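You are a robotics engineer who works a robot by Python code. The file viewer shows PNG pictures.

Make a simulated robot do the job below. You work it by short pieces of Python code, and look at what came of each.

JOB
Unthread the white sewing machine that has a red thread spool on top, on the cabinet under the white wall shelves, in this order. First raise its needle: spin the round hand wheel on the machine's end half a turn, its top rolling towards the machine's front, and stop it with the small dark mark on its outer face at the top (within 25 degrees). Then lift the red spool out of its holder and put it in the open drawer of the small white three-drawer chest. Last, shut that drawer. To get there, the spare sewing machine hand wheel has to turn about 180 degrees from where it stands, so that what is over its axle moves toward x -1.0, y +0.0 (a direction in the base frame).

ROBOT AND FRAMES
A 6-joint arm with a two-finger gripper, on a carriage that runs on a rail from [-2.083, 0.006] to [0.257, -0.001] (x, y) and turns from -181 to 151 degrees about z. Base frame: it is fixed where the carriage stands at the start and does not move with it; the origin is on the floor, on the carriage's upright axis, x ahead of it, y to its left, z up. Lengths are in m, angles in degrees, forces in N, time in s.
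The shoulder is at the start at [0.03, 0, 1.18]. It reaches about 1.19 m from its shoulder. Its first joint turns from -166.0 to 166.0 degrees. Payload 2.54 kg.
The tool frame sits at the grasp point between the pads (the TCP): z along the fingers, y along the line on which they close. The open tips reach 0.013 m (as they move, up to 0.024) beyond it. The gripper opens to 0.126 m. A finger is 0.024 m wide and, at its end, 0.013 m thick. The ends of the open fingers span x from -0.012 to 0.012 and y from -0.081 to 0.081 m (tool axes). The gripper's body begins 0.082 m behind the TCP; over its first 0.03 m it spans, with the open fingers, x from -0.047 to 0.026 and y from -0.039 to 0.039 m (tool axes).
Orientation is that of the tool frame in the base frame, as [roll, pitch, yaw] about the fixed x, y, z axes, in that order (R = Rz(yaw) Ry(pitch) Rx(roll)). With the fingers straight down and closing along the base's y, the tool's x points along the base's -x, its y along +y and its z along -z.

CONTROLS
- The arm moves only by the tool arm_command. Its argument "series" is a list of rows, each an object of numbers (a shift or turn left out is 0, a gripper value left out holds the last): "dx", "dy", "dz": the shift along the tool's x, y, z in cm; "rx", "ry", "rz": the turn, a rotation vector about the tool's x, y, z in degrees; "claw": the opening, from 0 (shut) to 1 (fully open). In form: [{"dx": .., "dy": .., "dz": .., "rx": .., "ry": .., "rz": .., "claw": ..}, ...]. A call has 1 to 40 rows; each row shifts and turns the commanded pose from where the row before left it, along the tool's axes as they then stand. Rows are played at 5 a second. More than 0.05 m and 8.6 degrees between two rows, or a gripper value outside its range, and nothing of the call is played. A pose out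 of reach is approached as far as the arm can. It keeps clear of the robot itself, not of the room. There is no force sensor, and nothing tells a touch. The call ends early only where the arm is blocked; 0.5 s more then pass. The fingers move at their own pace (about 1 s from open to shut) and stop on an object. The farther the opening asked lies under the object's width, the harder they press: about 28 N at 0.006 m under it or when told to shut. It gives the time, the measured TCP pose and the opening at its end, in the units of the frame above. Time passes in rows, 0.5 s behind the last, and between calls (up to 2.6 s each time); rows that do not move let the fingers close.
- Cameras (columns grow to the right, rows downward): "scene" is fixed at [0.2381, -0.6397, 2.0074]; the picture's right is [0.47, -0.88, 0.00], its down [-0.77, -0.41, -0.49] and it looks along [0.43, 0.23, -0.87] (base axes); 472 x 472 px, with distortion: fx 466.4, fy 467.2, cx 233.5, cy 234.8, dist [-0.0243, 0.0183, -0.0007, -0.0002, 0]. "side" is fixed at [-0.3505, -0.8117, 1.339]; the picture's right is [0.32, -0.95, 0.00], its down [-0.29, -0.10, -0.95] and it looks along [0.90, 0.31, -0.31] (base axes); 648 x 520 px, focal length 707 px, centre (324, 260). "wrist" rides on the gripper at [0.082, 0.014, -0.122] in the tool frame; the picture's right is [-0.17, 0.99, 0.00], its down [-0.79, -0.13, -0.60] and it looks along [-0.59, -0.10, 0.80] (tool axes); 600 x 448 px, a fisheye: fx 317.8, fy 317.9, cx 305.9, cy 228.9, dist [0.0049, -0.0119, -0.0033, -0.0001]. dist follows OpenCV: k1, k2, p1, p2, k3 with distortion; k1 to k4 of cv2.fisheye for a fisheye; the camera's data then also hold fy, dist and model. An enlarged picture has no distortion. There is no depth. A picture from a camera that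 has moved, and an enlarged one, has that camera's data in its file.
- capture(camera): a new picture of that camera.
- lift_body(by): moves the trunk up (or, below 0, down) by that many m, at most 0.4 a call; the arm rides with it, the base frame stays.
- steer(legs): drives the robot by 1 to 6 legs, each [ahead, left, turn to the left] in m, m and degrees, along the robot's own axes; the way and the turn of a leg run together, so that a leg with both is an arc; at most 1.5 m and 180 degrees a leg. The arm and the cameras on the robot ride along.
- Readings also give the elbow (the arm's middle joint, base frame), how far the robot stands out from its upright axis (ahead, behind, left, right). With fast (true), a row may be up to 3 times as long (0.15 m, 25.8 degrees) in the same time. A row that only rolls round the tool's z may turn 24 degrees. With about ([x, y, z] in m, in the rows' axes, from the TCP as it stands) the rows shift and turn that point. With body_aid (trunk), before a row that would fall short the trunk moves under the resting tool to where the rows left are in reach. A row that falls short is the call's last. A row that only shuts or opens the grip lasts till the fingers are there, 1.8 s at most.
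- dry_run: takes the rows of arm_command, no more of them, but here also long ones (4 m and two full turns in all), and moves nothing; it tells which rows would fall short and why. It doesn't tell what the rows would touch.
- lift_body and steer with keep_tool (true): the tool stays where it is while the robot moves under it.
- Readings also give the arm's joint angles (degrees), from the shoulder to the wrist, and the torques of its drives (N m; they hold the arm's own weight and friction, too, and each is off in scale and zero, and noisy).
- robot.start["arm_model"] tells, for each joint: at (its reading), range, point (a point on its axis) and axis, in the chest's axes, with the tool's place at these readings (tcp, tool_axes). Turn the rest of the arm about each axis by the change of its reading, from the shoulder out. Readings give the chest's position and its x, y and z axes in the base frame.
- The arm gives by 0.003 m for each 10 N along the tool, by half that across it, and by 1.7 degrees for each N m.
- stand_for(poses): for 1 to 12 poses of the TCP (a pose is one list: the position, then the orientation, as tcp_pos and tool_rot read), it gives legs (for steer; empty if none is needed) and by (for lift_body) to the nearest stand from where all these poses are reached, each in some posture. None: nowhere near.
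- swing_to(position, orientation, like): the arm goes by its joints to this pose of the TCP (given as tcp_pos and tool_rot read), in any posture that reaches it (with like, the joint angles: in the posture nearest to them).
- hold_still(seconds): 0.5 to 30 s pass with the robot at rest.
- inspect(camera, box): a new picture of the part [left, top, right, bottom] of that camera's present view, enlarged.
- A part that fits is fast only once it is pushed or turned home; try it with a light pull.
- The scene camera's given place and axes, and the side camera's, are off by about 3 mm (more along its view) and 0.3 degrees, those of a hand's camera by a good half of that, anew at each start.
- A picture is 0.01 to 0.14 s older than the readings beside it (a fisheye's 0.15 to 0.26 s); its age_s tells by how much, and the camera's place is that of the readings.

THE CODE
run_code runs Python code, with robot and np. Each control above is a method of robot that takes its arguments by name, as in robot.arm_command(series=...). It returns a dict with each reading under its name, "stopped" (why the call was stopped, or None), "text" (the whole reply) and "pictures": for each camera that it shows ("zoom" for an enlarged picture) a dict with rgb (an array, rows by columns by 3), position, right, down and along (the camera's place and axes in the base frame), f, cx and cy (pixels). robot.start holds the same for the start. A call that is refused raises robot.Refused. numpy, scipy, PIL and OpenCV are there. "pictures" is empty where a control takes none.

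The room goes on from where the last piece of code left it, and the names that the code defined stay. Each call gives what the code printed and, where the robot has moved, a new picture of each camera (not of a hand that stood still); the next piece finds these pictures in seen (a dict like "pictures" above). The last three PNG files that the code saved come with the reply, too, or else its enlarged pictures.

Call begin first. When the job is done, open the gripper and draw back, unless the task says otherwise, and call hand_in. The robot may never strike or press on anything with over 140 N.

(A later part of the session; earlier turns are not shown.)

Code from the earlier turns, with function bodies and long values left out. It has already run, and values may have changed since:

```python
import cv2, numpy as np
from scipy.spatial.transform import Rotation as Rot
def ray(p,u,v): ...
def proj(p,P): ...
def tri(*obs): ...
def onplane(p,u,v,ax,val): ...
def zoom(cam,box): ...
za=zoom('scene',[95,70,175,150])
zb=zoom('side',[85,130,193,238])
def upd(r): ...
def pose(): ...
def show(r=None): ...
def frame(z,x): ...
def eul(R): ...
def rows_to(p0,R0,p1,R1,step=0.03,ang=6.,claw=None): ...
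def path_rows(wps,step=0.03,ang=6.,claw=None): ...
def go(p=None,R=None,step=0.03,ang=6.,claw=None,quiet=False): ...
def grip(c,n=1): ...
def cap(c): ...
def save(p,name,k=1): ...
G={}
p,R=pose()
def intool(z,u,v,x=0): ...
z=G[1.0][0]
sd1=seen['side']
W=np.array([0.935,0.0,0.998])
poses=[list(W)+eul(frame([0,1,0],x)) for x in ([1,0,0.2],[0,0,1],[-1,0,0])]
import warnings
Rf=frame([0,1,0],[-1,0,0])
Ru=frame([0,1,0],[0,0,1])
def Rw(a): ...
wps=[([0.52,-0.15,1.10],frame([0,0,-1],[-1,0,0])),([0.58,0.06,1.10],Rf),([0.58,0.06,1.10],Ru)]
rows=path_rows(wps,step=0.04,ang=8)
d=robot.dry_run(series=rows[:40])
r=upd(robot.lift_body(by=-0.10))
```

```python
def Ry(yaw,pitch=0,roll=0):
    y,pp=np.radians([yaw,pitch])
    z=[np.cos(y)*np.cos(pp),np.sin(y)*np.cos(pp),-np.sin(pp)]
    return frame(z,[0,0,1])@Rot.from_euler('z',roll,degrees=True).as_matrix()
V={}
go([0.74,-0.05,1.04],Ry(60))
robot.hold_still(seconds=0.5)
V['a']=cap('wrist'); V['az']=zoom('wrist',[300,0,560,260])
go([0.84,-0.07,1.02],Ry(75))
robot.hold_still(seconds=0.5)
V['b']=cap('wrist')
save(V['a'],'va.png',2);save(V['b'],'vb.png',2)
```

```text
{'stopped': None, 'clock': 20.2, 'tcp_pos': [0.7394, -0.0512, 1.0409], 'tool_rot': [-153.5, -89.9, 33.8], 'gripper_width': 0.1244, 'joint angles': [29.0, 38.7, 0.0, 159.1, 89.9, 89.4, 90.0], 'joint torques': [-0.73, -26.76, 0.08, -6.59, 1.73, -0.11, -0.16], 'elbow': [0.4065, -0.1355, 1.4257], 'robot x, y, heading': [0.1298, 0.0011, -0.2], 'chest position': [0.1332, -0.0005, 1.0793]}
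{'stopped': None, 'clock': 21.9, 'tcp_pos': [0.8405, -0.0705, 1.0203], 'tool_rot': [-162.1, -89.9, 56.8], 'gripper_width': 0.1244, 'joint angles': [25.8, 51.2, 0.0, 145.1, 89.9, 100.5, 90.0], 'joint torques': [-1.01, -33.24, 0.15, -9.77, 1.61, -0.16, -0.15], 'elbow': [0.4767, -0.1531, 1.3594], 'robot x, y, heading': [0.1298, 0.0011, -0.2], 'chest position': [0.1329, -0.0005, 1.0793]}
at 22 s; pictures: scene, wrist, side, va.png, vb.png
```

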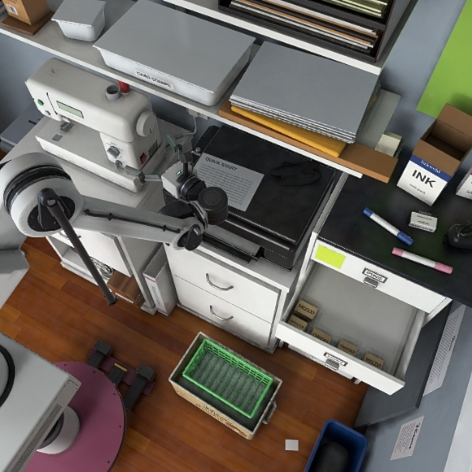

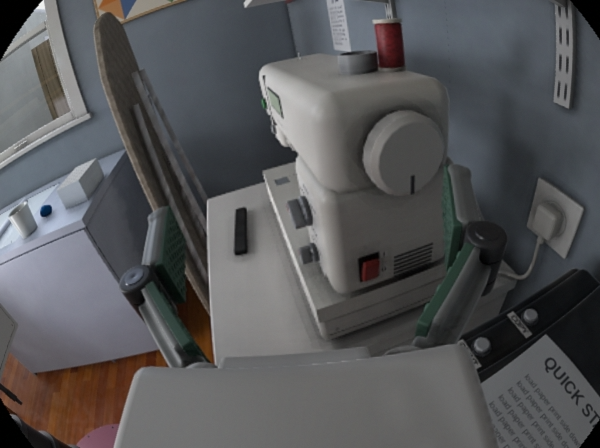

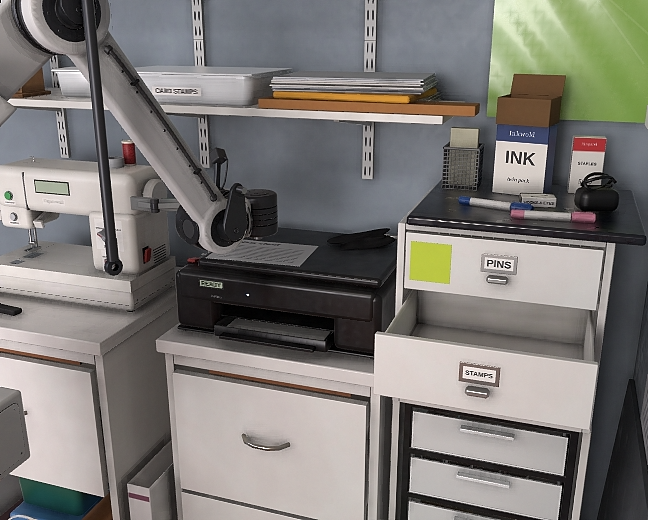

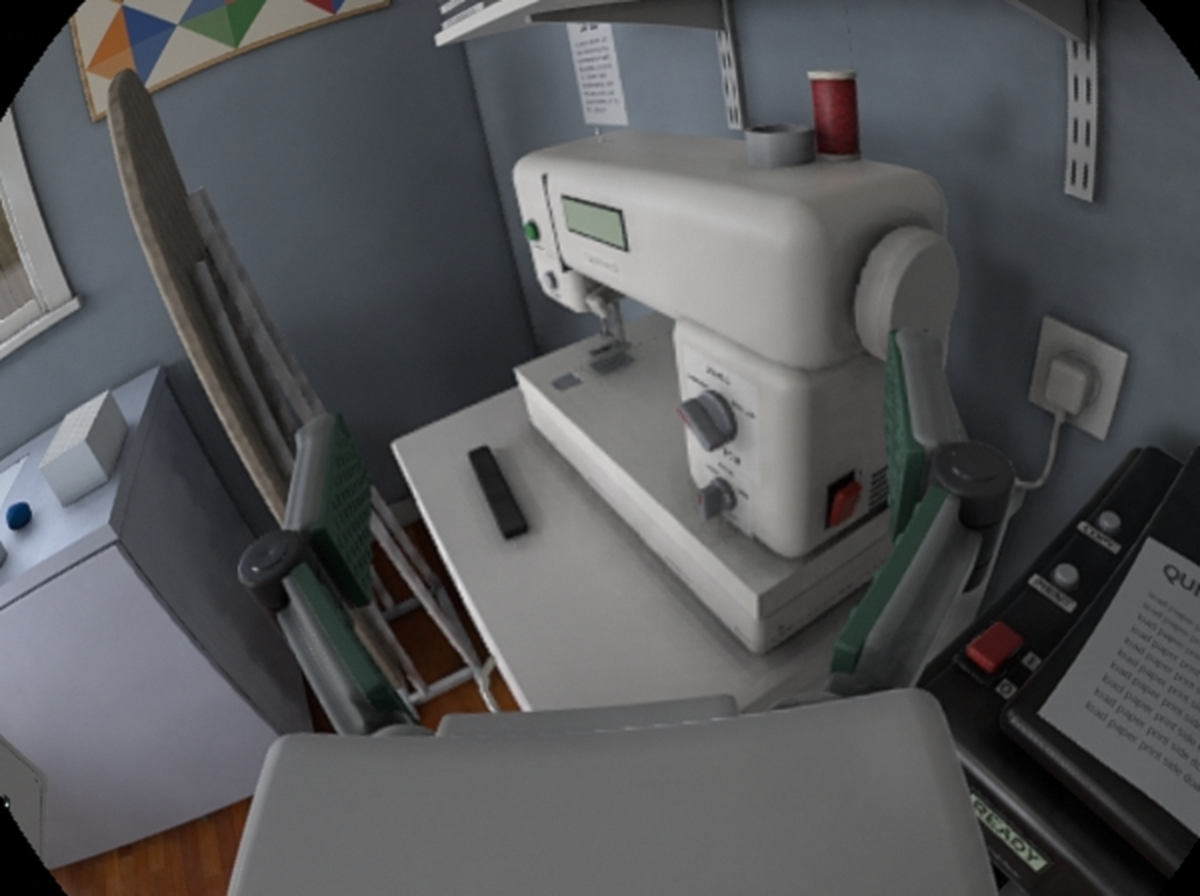

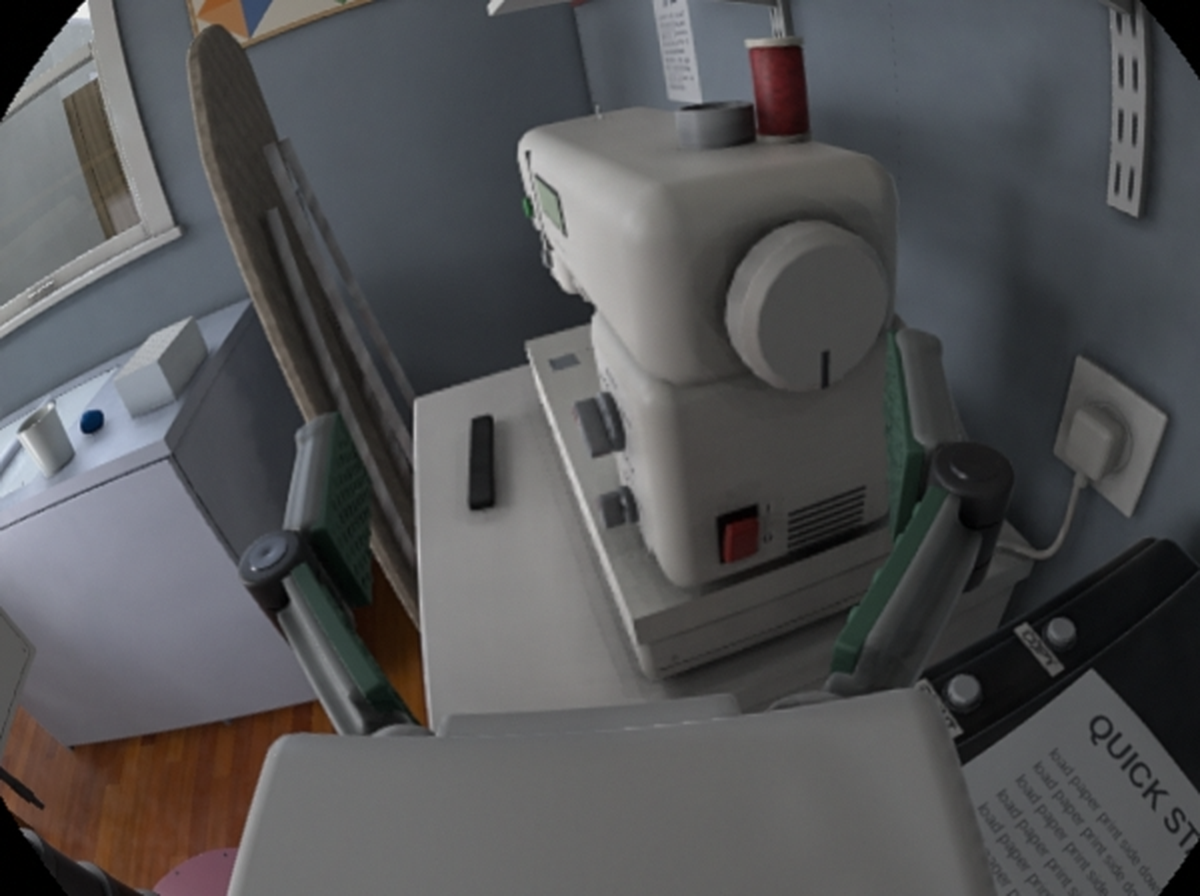

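```python
V['bz']=zoom('wrist',[320,10,500,210])
print('rod end',tri((seen['scene'],111,301),(seen['side'],113,267)))
print('mark',tri((V['b'],826/2,352/2),(za,324,346),(zb,426,351)))
go([0.935,-0.075,1.0],Ry(90))
robot.hold_still(seconds=0.5)
V['c']=cap('wrist'); V['cz']=zoom('wrist',[220,90,420,290])
save(V['bz'],'vb.png',1.5);save(V['cz'],'vc.png',1.5)
```

```text
rod end (array([ 0.4439, -0.2223,  1.0209]), array([0.0055, 0.0055]))
mark (array([0.9416, 0.0051, 0.9794]), array([0.0046, 0.0084, 0.0044]))
{'stopped': None, 'clock': 23.8, 'tcp_pos': [0.9345, -0.0723, 0.9994], 'tool_rot': [40.2, -89.6, -130.2], 'gripper_width': 0.1244, 'joint angles': [21.7, 66.4, 0.0, 128.8, 90.4, 111.7, 89.8], 'joint torques': [-1.24, -40.4, 0.14, -11.98, 1.6, -0.09, -0.18], 'elbow': [0.5444, -0.1521, 1.258], 'robot x, y, heading': [0.1298, 0.0011, -0.2], 'chest position': [0.1332, -0.0006, 1.0793]}
at 24 s; pictures: scene, wrist, side, vb.png, vc.png
```

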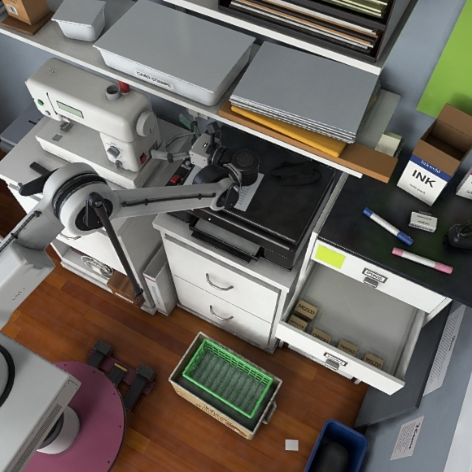

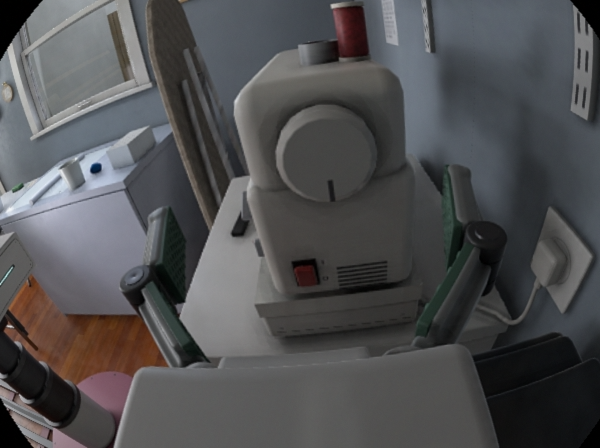

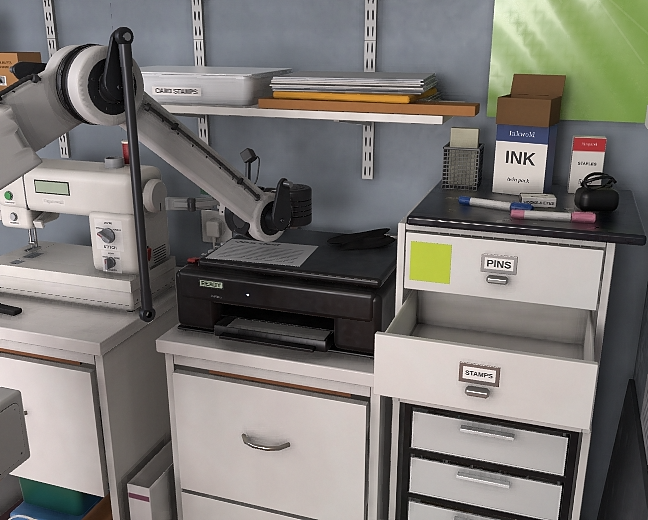

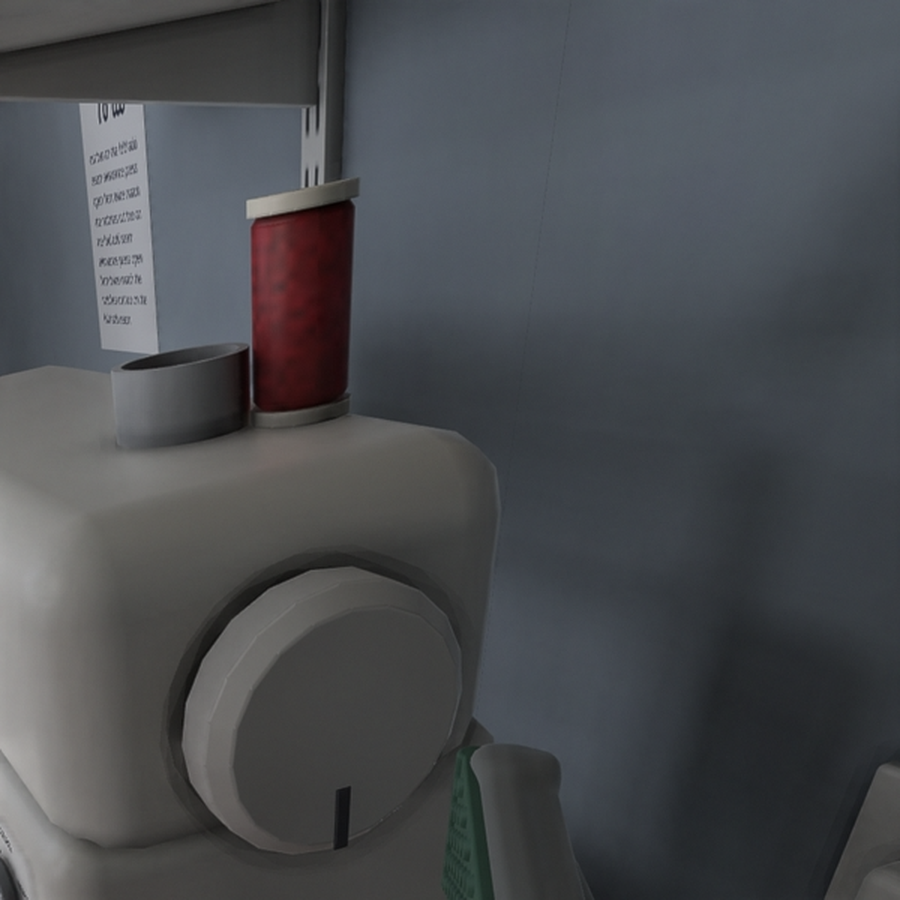

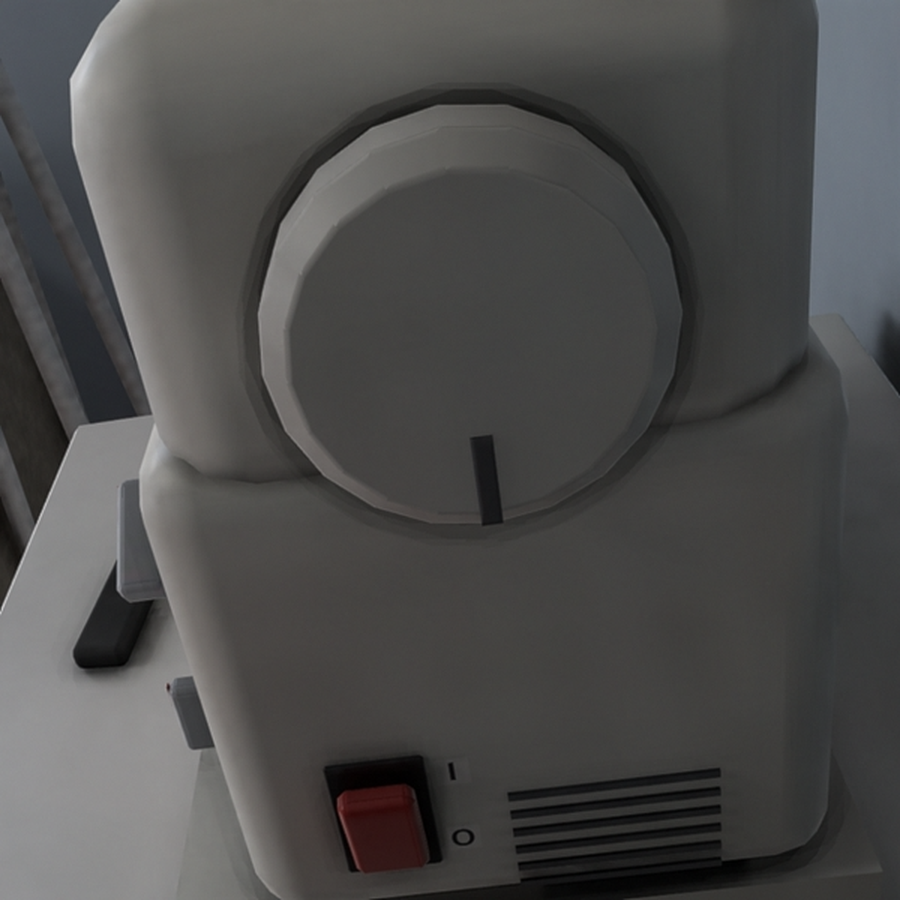

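```python
from scipy.optimize import least_squares
bz,cz=V['bz'],V['cz']
def k(z,u,v,s=1.5): return (z,(u+.5)/s-.5,(v+.5)/s-.5)
print('mark top',tri(k(bz,343,788),k(cz,482,436)))
print('mark bot',tri(k(bz,340,848),k(cz,493,524)))
print('mark top +side',tri(k(bz,343,788),k(cz,482,436),(zb,426,351)))
face_c=[(470,168),(380,189),(330,231),(303,275),(288,350),(300,410),(322,451),(365,490),(440,516),(540,503),(605,455),(645,385),(656,320),(640,255),(610,212),(560,182)]
face_b=[(385,608),(335,617),(297,640),(265,675),(240,722),(233,770),(245,812),(275,838),(310,846),(380,825),(430,770),(460,700),(455,650),(425,618)]
def fitc(sets,x0):
    def res(q):
        c=q[:3];n=np.array([q[4],1,0]);n=n/np.linalg.norm(n);out=[]
        for z,pts in sets:
            for u,v in pts:
                o,d=ray(*k(z,u,v)); X=o+d*((c-o)@n)/(d@n); out.append(np.linalg.norm(X-c)-q[3])
        return np.array(out)
    s=least_squares(res,x0); return s.x,np.abs(s.fun).max()
print(fitc([(bz,face_b),(cz,face_c)],[0.94,0.005,0.998,0.03,0]))
# machine's front-bottom edge heading
print('base corner near',tri((V['a'],760/2,597/2),(V['b'],637/2,617/2),(V['c'],256,304)))
print('base corner far',tri((V['a'],515/2,369/2),(V['b'],526/2,342/2)))
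print('vent',tri(k(cz,508,794),(V['b'],789/2,513/2)),tri(k(cz,720,770),(V['b'],864/2,488/2)))
print('spool top',tri((V['a'],832/2,73/2),(V['b'],774/2,41/2),(V['c'],347,3)),tri((V['a'],832/2,73/2),(V['b'],774/2,41/2),(zb,272,52)))
print('spool bot',tri((V['a'],838/2,157/2),(V['b'],783/2,139/2),(V['c'],354,59)))
print('cup top',tri((V['a'],779/2,129/2),(V['b'],715/2,107/2),(V['c'],318,43)))
```

```text
mark top (array([0.9463, 0.0054, 0.9759]), array([0.0001, 0.0001]))
mark bot (array([0.9462, 0.0053, 0.958 ]), array([0.0001, 0.0001]))
mark top +side (array([0.9456, 0.0024, 0.9786]), array([0.0013, 0.0014, 0.0018]))
(array([ 0.9463,  0.0043,  0.9913,  0.0306, -0.0032]), np.float64(0.0008657076814552953))
base corner near (array([0.849 , 0.0316, 0.8253]), array([0.0012, 0.0018, 0.0007]))
base corner far (array([0.85  , 0.432 , 0.8209]), array([0.0004, 0.0004]))
vent (array([0.9413, 0.0282, 0.8698]), array([0.0004, 0.0004])) (array([0.991 , 0.0302, 0.8666]), array([0.0002, 0.0002]))
spool top (array([0.9851, 0.1012, 1.0986]), array([0.0006, 0.001 , 0.0005])) (array([0.9853, 0.0993, 1.1002]), array([0.0023, 0.0023, 0.0041]))
spool bot (array([0.9841, 0.1005, 1.0464]), array([0.0006, 0.0006, 0.0005]))
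cup top (array([0.9556, 0.1196, 1.065 ]), array([0.0015, 0.0017, 0.0015]))
at 24 s; pictures: none, as the robot has not moved
```

```python
st=tri((V['a'],1079/2,197/2),(V['b'],1123/2,213/2),(V['c'],580,117)); print('standard bottom',st)
print('plug',tri((V['a'],1066/2,385/2),(V['b'],1096/2,443/2),(V['c'],548,262)))
print('bracket root',tri((V['a'],1085/2,42/2),(V['b'],1132/2,12/2)))
print('paper corner',tri((V['a'],1148/2,538/2),(V['b'],1092/2,670/2)))
if st[0][0]>1.1:
    Wc=np.array([0.9463,0.0045,0.9913])
    go([Wc[0],-0.05,Wc[2]],Rw(0))
    go([Wc[0],-0.05,Wc[2]],Rw(-90),ang=8)
    robot.hold_still(seconds=0.5)
    V['d']=cap('wrist'); V['dz']=zoom('wrist',[210,70,430,290])
    go([Wc[0],-0.05,Wc[2]],Rw(0),ang=8,quiet=True)
    r=go([Wc[0],-0.05,Wc[2]],Rw(78),ang=8)
    robot.hold_still(seconds=0.5)
    V['e']=cap('wrist'); V['ez']=zoom('wrist',[210,70,430,290])
    save(V['dz'],'vd.png',1.5);save(V['ez'],'ve.png',1.5)
    print(r['text'])
```

```text
standard bottom (array([1.1772, 0.0173, 1.01  ]), array([0.0018, 0.001 , 0.0011]))
plug (array([ 1.1672, -0.0021,  0.8584]), array([0.0017, 0.0029, 0.0012]))
bracket root (array([1.1876, 0.019 , 1.1334]), array([0.0006, 0.0006]))
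paper corner (array([ 1.0012, -0.1354,  0.8911]), array([0.0004, 0.0004]))
{'stopped': None, 'clock': 25.1, 'tcp_pos': [0.9465, -0.0499, 0.9911], 'tool_rot': [-74.2, -89.7, -15.8], 'gripper_width': 0.1244, 'joint angles': [20.0, 67.5, 0.0, 128.9, 90.1, 110.1, 90.3], 'joint torques': [-1.23, -41.07, 0.15, -12.12, 1.49, -0.12, -0.2], 'elbow': [0.5487, -0.1429, 1.2526], 'robot x, y, heading': [0.1298, 0.0011, -0.2], 'chest position': [0.1331, -0.0005, 1.0793]}
{'stopped': None, 'clock': 28.1, 'tcp_pos': [0.9478, -0.0519, 0.9907], 'tool_rot': [90.2, 0.1, 180.0], 'gripper_width': 0.1244, 'joint angles': [20.0, 67.5, 0.0, 128.7, 89.7, 110.1, -0.2], 'joint torques': [-1.28, -40.31, 0.16, -12.34, 1.59, 0.03, -0.18], 'elbow': [0.5502, -0.1425, 1.2501], 'robot x, y, heading': [0.1298, 0.0011, -0.2], 'chest position': [0.1331, -0.0006, 1.0793]}
{'stopped': None, 'clock': 34.0, 'tcp_pos': [0.9463, -0.0504, 0.9928], 'tool_rot': [-90.2, -11.9, 0.0], 'gripper_width': 0.1242, 'joint angles': [19.9, 67.3, 0.0, 128.8, 89.9, 110.0, 168.1], 'joint torques': [-0.84, -41.12, 0.13, -12.52, 1.48, -0.08, -0.17], 'elbow': [0.5486, -0.1422, 1.253], 'robot x, y, heading': [0.1298, 0.0011, -0.2], 'chest position': [0.1331, -0.0006, 1.0793]}
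clock: 34.0
tcp_pos: [0.9463, -0.0504, 0.9928]
tool_rot: [-90.2, -11.9, 0.0]
gripper_width: 0.1242
joint angles: [19.9, 67.3, 0.0, 128.8, 89.9, 110.0, 168.1]
joint torques: [-0.84, -41.12, 0.13, -12.52, 1.48, -0.08, -0.17]
elbow: [0.5486, -0.1422, 1.253]
joints allow a turn about the tool's z of: [0.0, -340.0]
trunk travel left (down, up): [-0.3, 0.19]
robot x, y, heading: [0.1298, 0.0011, -0.2]
stands out: [0.923, 2.445, 0.304, 0.326]
chest position: [0.1331, -0.0006, 1.0793]
chest axes: [[1.0, -0.0009, 0.0], [0.0009, 1.0, 0.0], [0.0, 0.0, 1.0]]
at 34 s; pictures: scene, wrist, side, vd.png, ve.png
```

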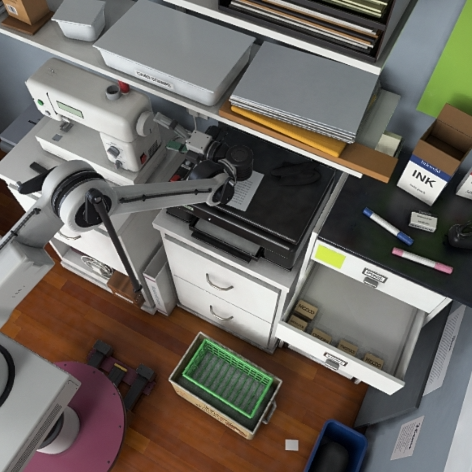

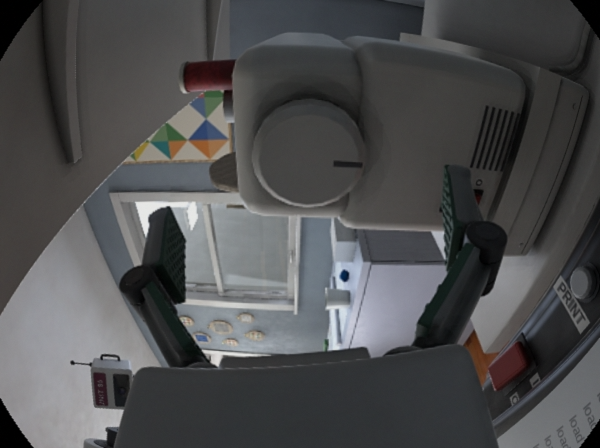

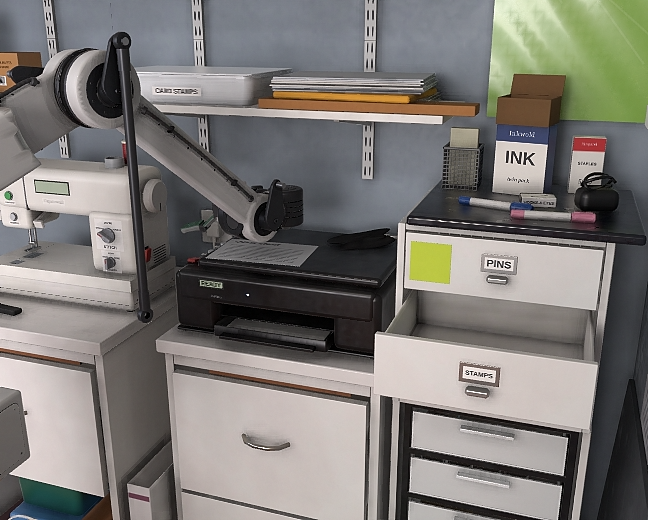

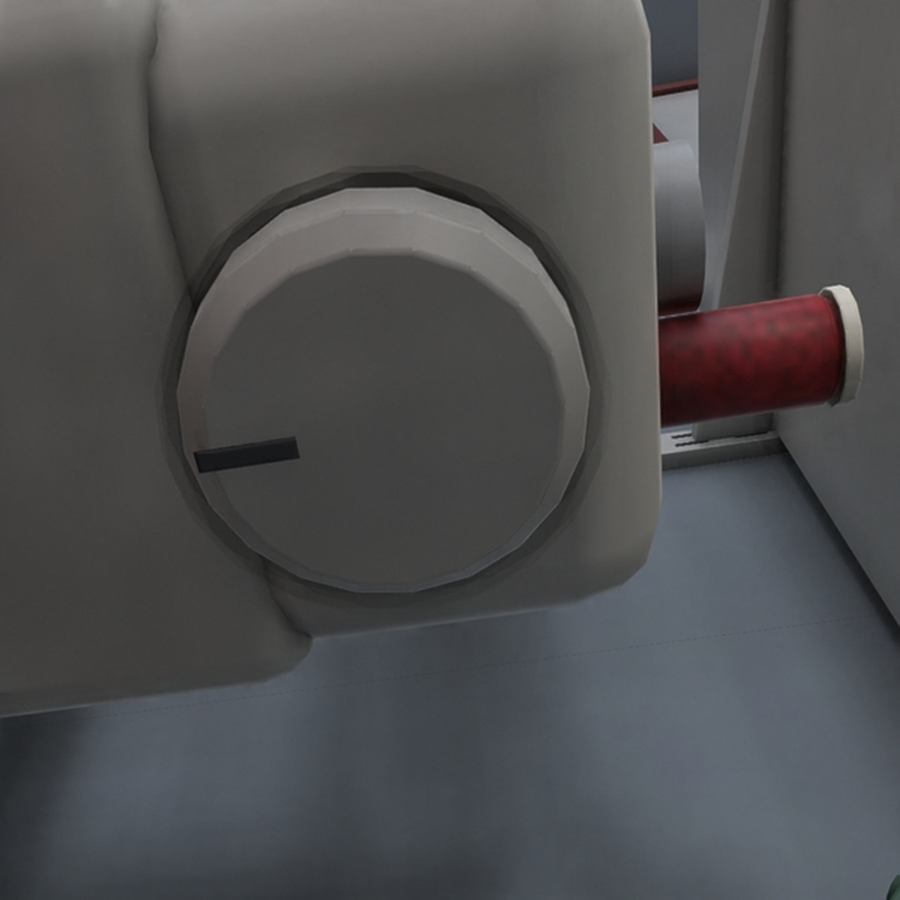

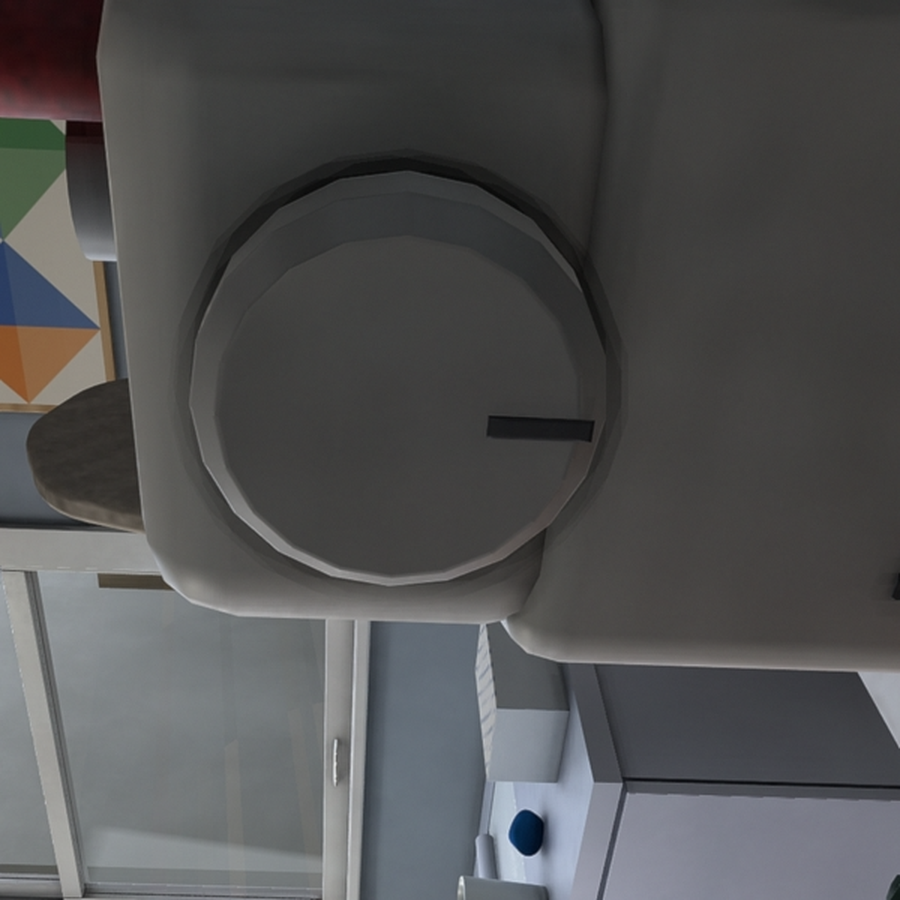

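```python
dz,ez=V['dz'],V['ez']
print('mark inner',tri(k(dz,298,447),k(ez,488,426)),tri(k(dz,298,447),k(ez,488,426),k(cz,482,436),k(bz,343,788)))
print('mark outer',tri(k(dz,196,462),k(ez,593,431)))
face_d=[(350,251),(412,250),(470,268),(521,303),(555,353),(565,410),(550,470),(510,530),(450,572),(385,588),(320,577),(255,535),(215,478),(204,400),(215,355),(245,305),(292,269)]
face_e=[(408,236),(345,241),(288,270),(243,318),(220,370),(217,420),(235,480),(280,540),(340,570),(390,576),(450,566),(520,528),(565,465),(581,390),(562,327),(522,280),(468,247)]
print(fitc([(dz,face_d),(ez,face_e)],[0.94,0.005,0.998,0.03,0]))
print(fitc([(dz,face_d),(ez,face_e),(bz,face_b),(cz,face_c)],[0.94,0.005,0.998,0.03,0]))
# rim: outer silhouette sideways, chamfer edge and back edge on the camera's side
c0=np.array([0.946,0.9915])
for z,pts in ((dz,[(178,395),(589,392)]),(ez,[(191,400),(607,375)]),(cz,[(259,330),(682,315)])):
    for u,v in pts:
        o,d=ray(*k(z,u,v)); t=np.linspace(0.1,0.3,2000); X=o+t[:,None]*d; rr=np.hypot(X[:,0]-c0[0],X[:,2]-c0[1]); i=rr.argmin(); print('sil',rr[i],X[i,1], [np.round(np.interp(y,X[:,1],rr),4) for y in (0.012,0.016,0.02)])
for z,pts in ((dz,[(380,211),(380,187),(380,166)]),(ez,[(408,191),(408,171),(408,150)]),(cz,[(475,125),(475,104),(475,83)])):
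    for u,v in pts:
        o,d=ray(*k(z,u,v)); t=np.linspace(0.1,0.3,2000); X=o+t[:,None]*d; rr=np.hypot(X[:,0]-c0[0],X[:,2]-c0[1]); print('edge y at r=.035',X[np.argmax(rr<0.035),1])
```

```text
mark inner (array([0.9467, 0.007 , 0.9752]), array([0.0001, 0.0001])) (array([0.9467, 0.0065, 0.9753]), array([0.0002, 0.0002, 0.0004, 0.0003]))
mark outer (array([0.9466, 0.0069, 0.9572]), array([0.0001, 0.0001]))
(array([0.9466, 0.0075, 0.9903, 0.0309, 0.0066]), np.float64(0.0011835354629359182))
(array([0.9467, 0.0064, 0.9903, 0.0308, 0.0029]), np.float64(0.0016603261082300674))
sil 0.034925105725539064 -0.012944358127495503 [np.float64(0.0369), np.float64(0.0375), np.float64(0.0383)]
sil 0.033035580479717885 -0.007934673478495302 [np.float64(0.0343), np.float64(0.0349), np.float64(0.0355)]
sil 0.03298571688808474 -0.01099063145561932 [np.float64(0.0347), np.float64(0.0354), np.float64(0.0361)]
sil 0.03579054180531173 -0.009408859469743652 [np.float64(0.0371), np.float64(0.0377), np.float64(0.0383)]
sil 0.03439305092705714 -0.004513961825750729 [np.float64(0.0351), np.float64(0.0355), np.float64(0.036)]
sil 0.03283412715245656 -0.0192284831231804 [np.float64(0.0361), np.float64(0.0369), np.float64(0.0378)]
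edge y at r=.035 0.009904786981530134
edge y at r=.035 0.024157529861669497
edge y at r=.035 0.03834572074128678
edge y at r=.035 0.019670394553518072
edge y at r=.035 0.03253858403051732
edge y at r=.035 0.047817850202928475
edge y at r=.035 0.009540653940746407
edge y at r=.035 0.021708931452844193
edge y at r=.035 0.03526780532093371
at 34 s; pictures: none, as the robot has not moved
```

```python
Wc=np.array([0.9467,0.0065,0.9903])
go([Wc[0],-0.025,Wc[2]],Rw(76),step=0.015,claw=0.78)
go([Wc[0],0.0015,Wc[2]],Rw(76),step=0.008)
robot.hold_still(seconds=0.5)
save(zoom('wrist',[150,100,500,380]),'w.png',1.5)
save(zoom('side',[120,140,230,250]),'s.png')
save(zoom('scene',[115,85,195,165]),'c.png',1.5)
```

```text
{'stopped': None, 'clock': 35.3, 'tcp_pos': [0.9471, -0.0242, 0.989], 'tool_rot': [-89.6, -14.1, -0.1], 'gripper_width': 0.0971, 'joint angles': [18.3, 66.8, 0.0, 130.4, 90.4, 108.4, 166.1], 'joint torques': [-1.3, -40.94, 0.2, -11.94, 1.63, -0.12, -0.23], 'elbow': [0.5503, -0.1301, 1.2557], 'robot x, y, heading': [0.1298, 0.0011, -0.2], 'chest position': [0.1331, -0.0006, 1.0793]}
{'stopped': None, 'clock': 36.9, 'tcp_pos': [0.9465, 0.0016, 0.9906], 'tool_rot': [-90.2, -13.8, 0.1], 'gripper_width': 0.0971, 'joint angles': [16.6, 65.6, 0.0, 131.1, 89.7, 106.7, 166.1], 'joint torques': [-0.57, -40.38, 0.13, -11.74, 1.5, -0.03, -0.13], 'elbow': [0.5535, -0.12, 1.2615], 'robot x, y, heading': [0.1298, 0.0011, -0.2], 'chest position': [0.1331, -0.0005, 1.0793]}
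at 37 s; pictures: scene, wrist, side, w.png, s.png, c.png
```

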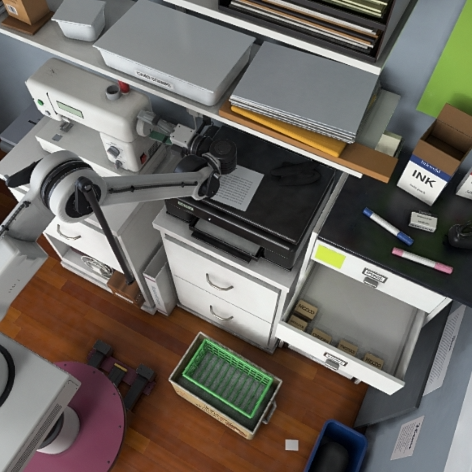

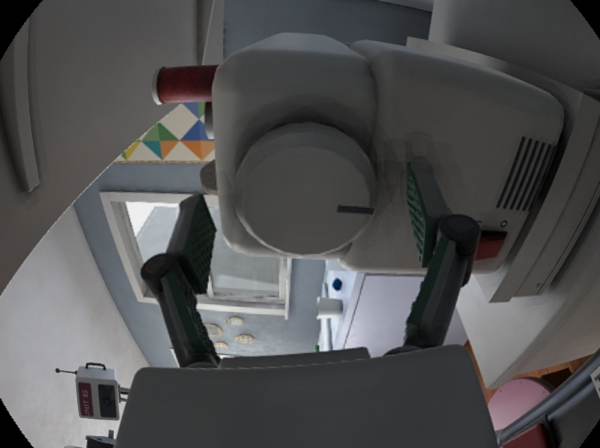

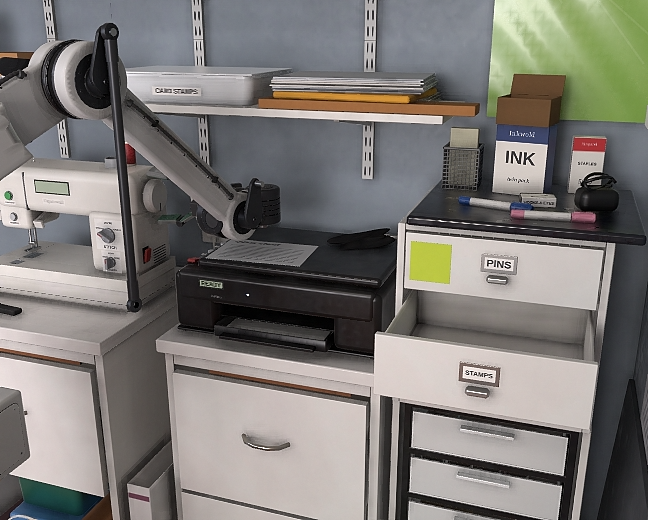

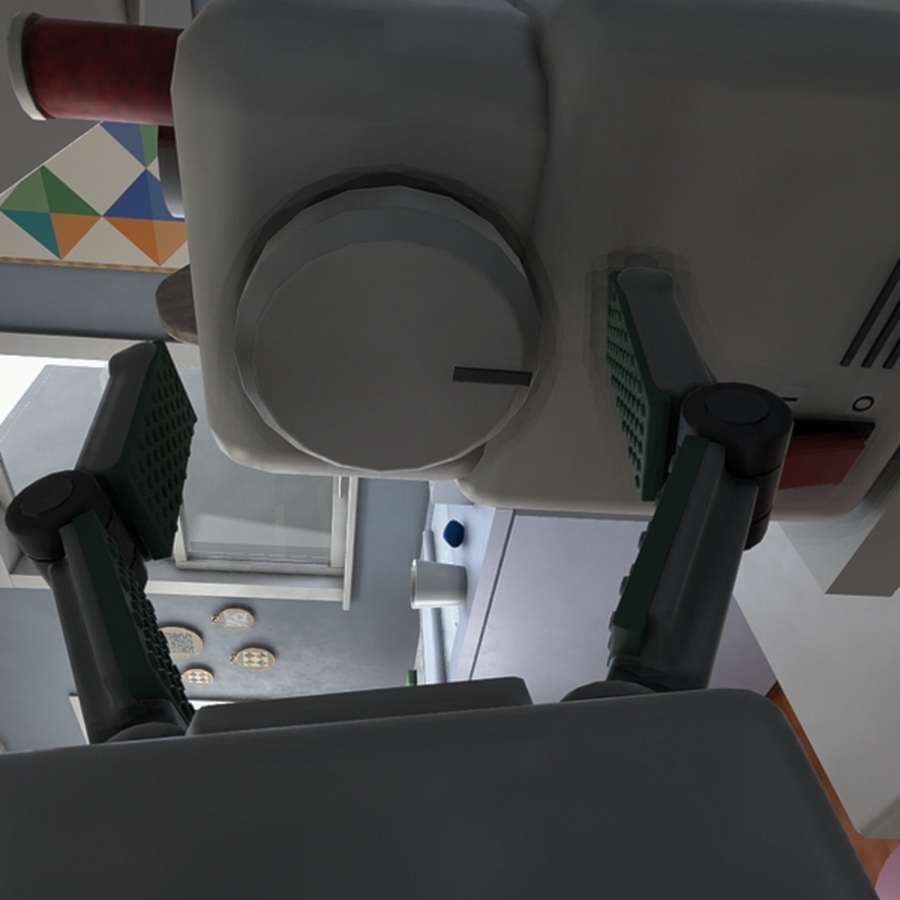

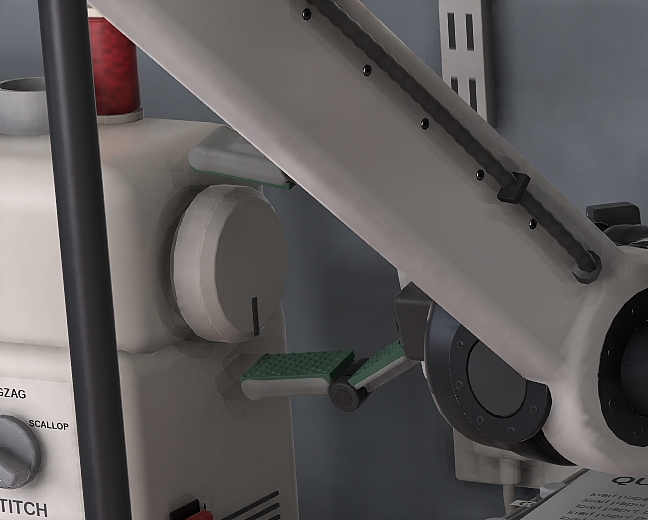

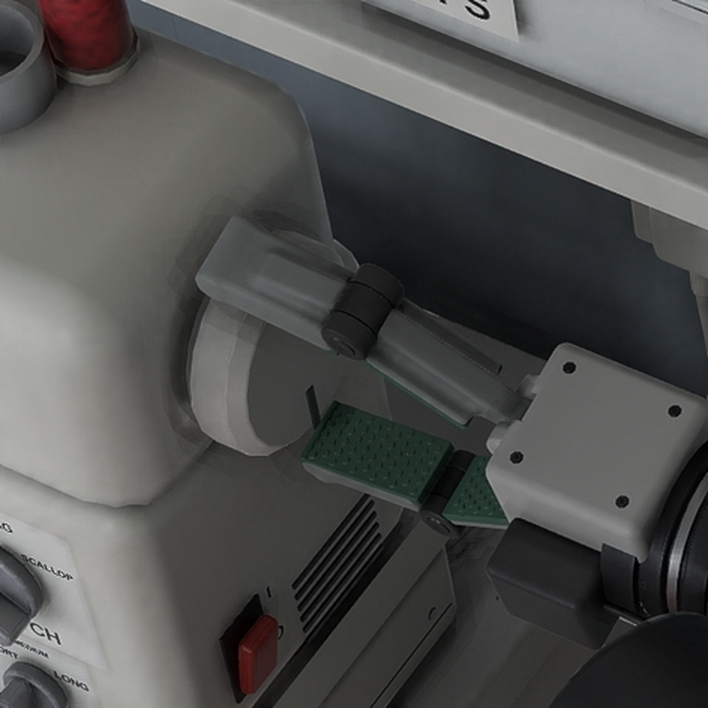

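```python
grip(0.62,2)
grip(0.48,3); show()
save(zoom('wrist',[150,100,500,380]),'w.png',1.5)
save(zoom('scene',[115,85,195,165]),'c.png',1.5)
```

```text
width 0.0773 [0.9465, 0.0015, 0.9905] None
width 0.0676 [0.9465, 0.0015, 0.9903] None
{'stopped': None, 'clock': 39.3, 'tcp_pos': [0.9465, 0.0015, 0.9903], 'tool_rot': [-90.4, -13.7, 0.0], 'gripper_width': 0.0676, 'joint angles': [16.6, 65.6, 0.0, 131.1, 89.6, 106.7, 166.0], 'joint torques': [-1.1, -39.62, 0.16, -12.09, 2.98, -0.05, -0.1], 'elbow': [0.5535, -0.12, 1.2615], 'robot x, y, heading': [0.1298, 0.0011, -0.2], 'chest position': [0.1332, -0.0006, 1.0793]}
at 39 s; pictures: scene, wrist, side, w.png, c.png
```

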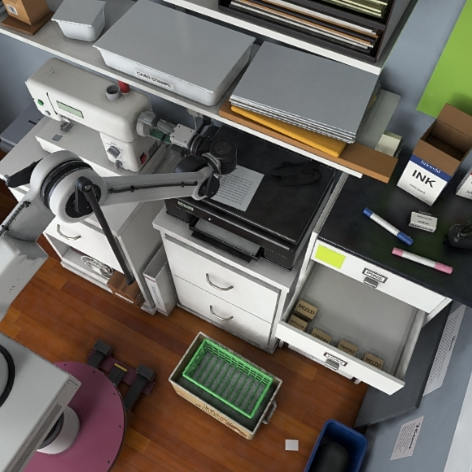

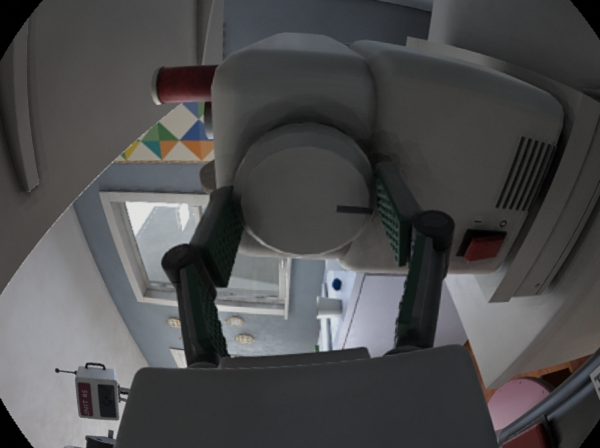

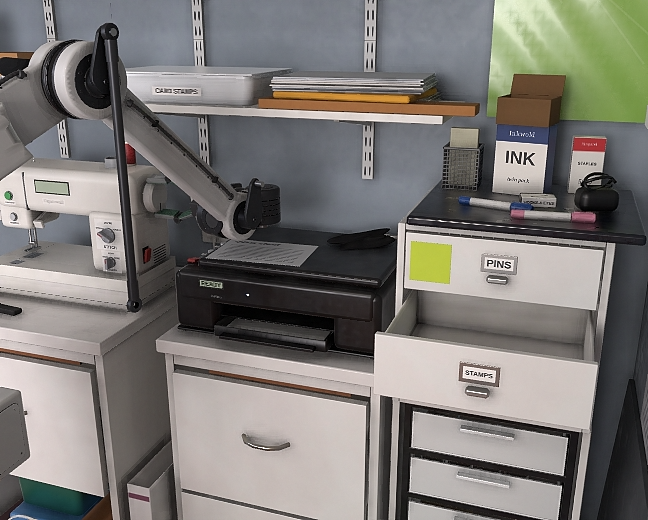

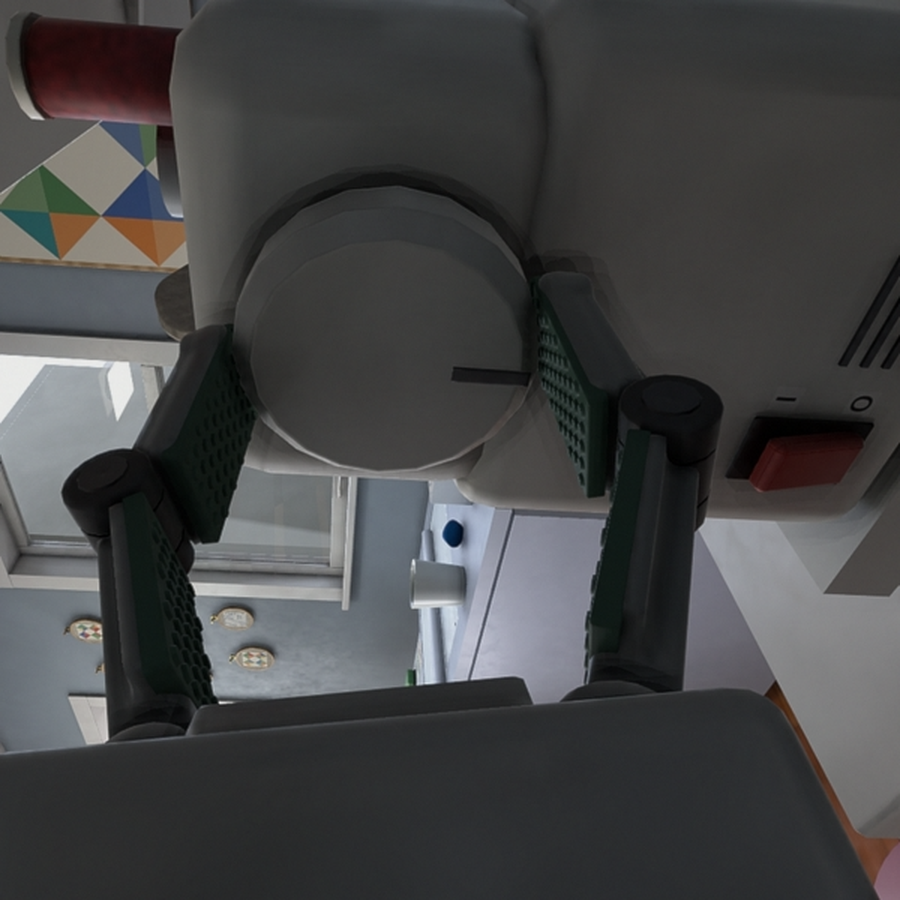

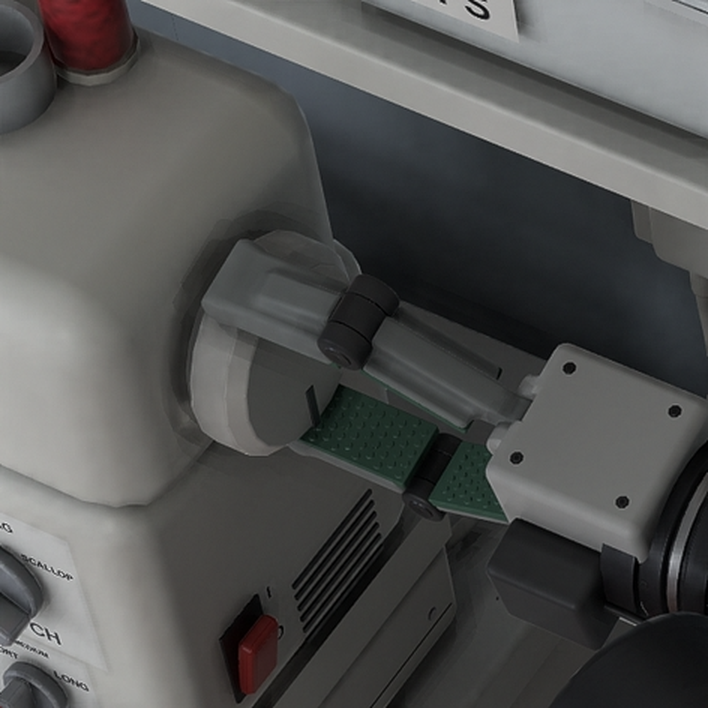

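```python
for i in range(2):
    r=upd(robot.arm_command(series=[{'rz':-5}]*6)); show()
    if r['stopped']: break
robot.hold_still(seconds=0.5)
save(zoom('wrist',[150,100,500,380]),'w.png',1.2)
save(zoom('side',[120,140,230,250]),'s.png')
```

```text
{'stopped': None, 'clock': 41.0, 'tcp_pos': [0.9462, -0.0004, 0.9883], 'tool_rot': [-90.8, -43.7, 0.6], 'gripper_width': 0.0676, 'joint angles': [16.6, 65.6, 0.0, 131.1, 89.4, 106.7, 136.2], 'joint torques': [-3.56, -44.28, 0.18, -14.77, 3.0, -0.86, -0.24], 'elbow': [0.5535, -0.12, 1.2615], 'robot x, y, heading': [0.1298, 0.0011, -0.2], 'chest position': [0.1334, -0.0007, 1.0793]}
{'stopped': None, 'clock': 42.7, 'tcp_pos': [0.947, 0.0017, 0.9887], 'tool_rot': [-92.0, -74.1, 1.7], 'gripper_width': 0.0672, 'joint angles': [16.6, 65.6, 0.0, 131.2, 89.4, 106.5, 105.7], 'joint torques': [-2.48, -44.91, 0.15, -14.16, 3.51, -0.57, -0.18], 'elbow': [0.5535, -0.12, 1.2615], 'robot x, y, heading': [0.1298, 0.0011, -0.2], 'chest position': [0.1324, 0.0002, 1.0783]}
at 43 s; pictures: scene, wrist, side, w.png, s.png
```

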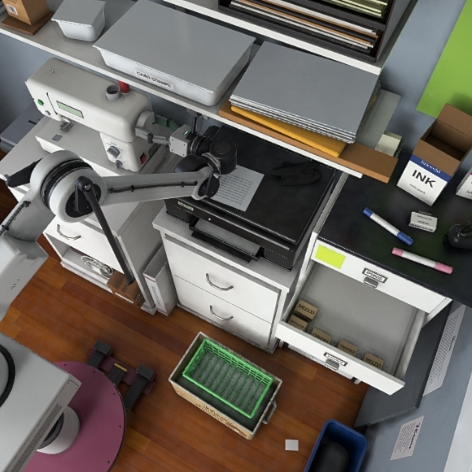

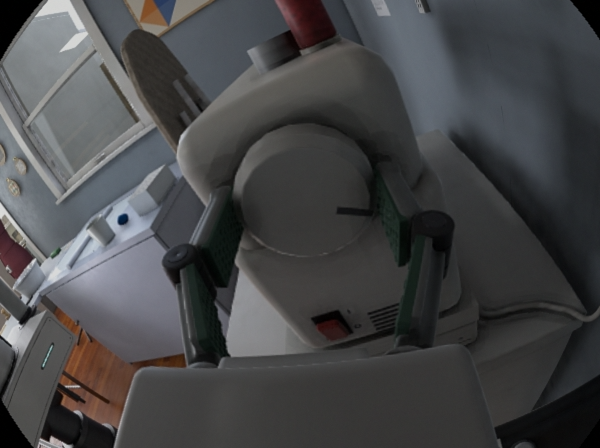

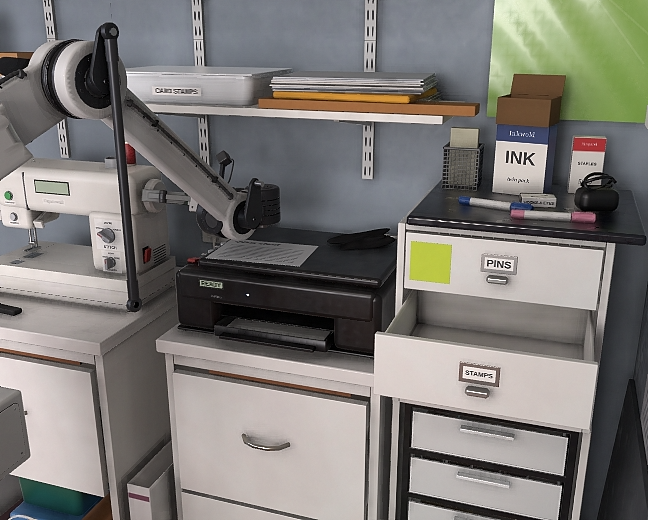

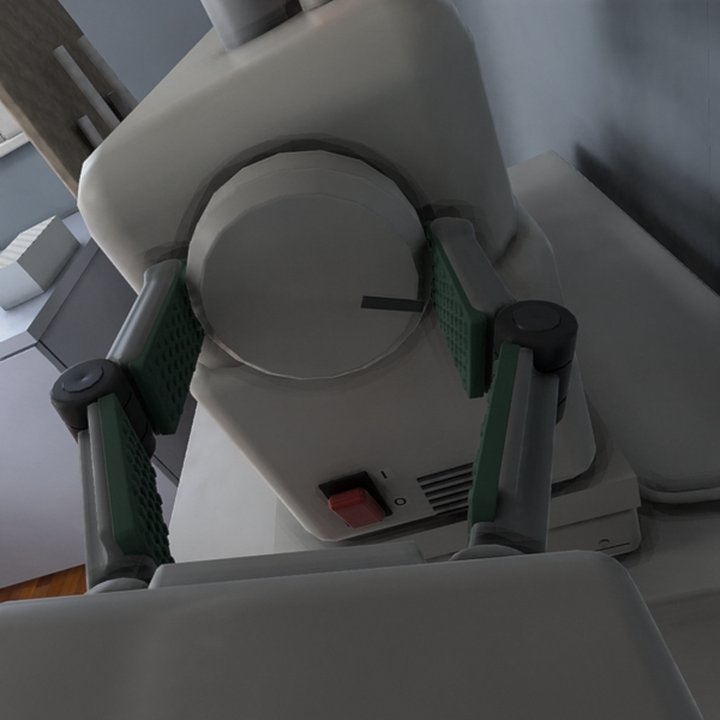

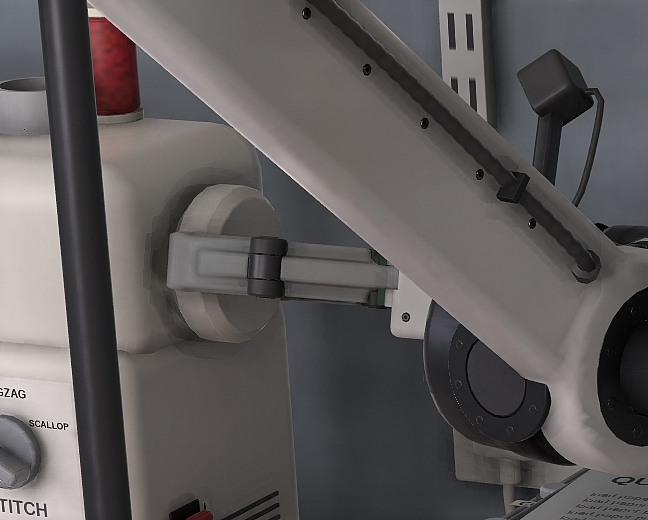

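```python
for i in range(3):
    r=upd(robot.arm_command(series=[{'rz':-5}]*8)); show()
    if r['stopped']: break
robot.hold_still(seconds=0.5)
z=zoom('wrist',[150,100,500,380]); save(z,'w.png',1.2)
save(zoom('side',[120,140,230,250]),'s.png')
save(zoom('scene',[115,85,195,165]),'c.png',1.5)
```

```text
{'stopped': None, 'clock': 45.5, 'tcp_pos': [0.9479, 0.0014, 0.9895], 'tool_rot': [91.3, -66.1, 178.6], 'gripper_width': 0.0672, 'joint angles': [16.6, 65.6, 0.0, 131.2, 89.5, 106.3, 65.9], 'joint torques': [-2.21, -44.29, 0.14, -13.93, 3.58, 1.17, -0.2], 'elbow': [0.5512, -0.1156, 1.2645], 'robot x, y, heading': [0.1298, 0.0011, -0.2], 'chest position': [0.1325, 0.0003, 1.0783]}
{'stopped': None, 'clock': 47.7, 'tcp_pos': [0.9476, 0.0017, 0.9891], 'tool_rot': [90.3, -26.0, 179.4], 'gripper_width': 0.0672, 'joint angles': [16.6, 65.5, 0.0, 131.2, 89.6, 106.2, 25.9], 'joint torques': [-1.37, -43.55, 0.24, -11.94, 2.09, 1.97, -0.17], 'elbow': [0.5512, -0.1156, 1.2645], 'robot x, y, heading': [0.1298, 0.0011, -0.2], 'chest position': [0.1325, 0.0003, 1.0783]}
{'stopped': None, 'clock': 49.9, 'tcp_pos': [0.9474, 0.0018, 0.9896], 'tool_rot': [90.2, 13.7, 179.5], 'gripper_width': 0.0672, 'joint angles': [16.6, 65.4, 0.0, 131.3, 89.7, 106.0, -13.9], 'joint torques': [-0.2, -43.93, 0.11, -11.99, 2.04, 1.21, -0.17], 'elbow': [0.5512, -0.1156, 1.2645], 'robot x, y, heading': [0.1298, 0.0011, -0.2], 'chest position': [0.1324, 0.0004, 1.0783]}
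at 50 s; pictures: scene, wrist, side, w.png, s.png, c.png
```

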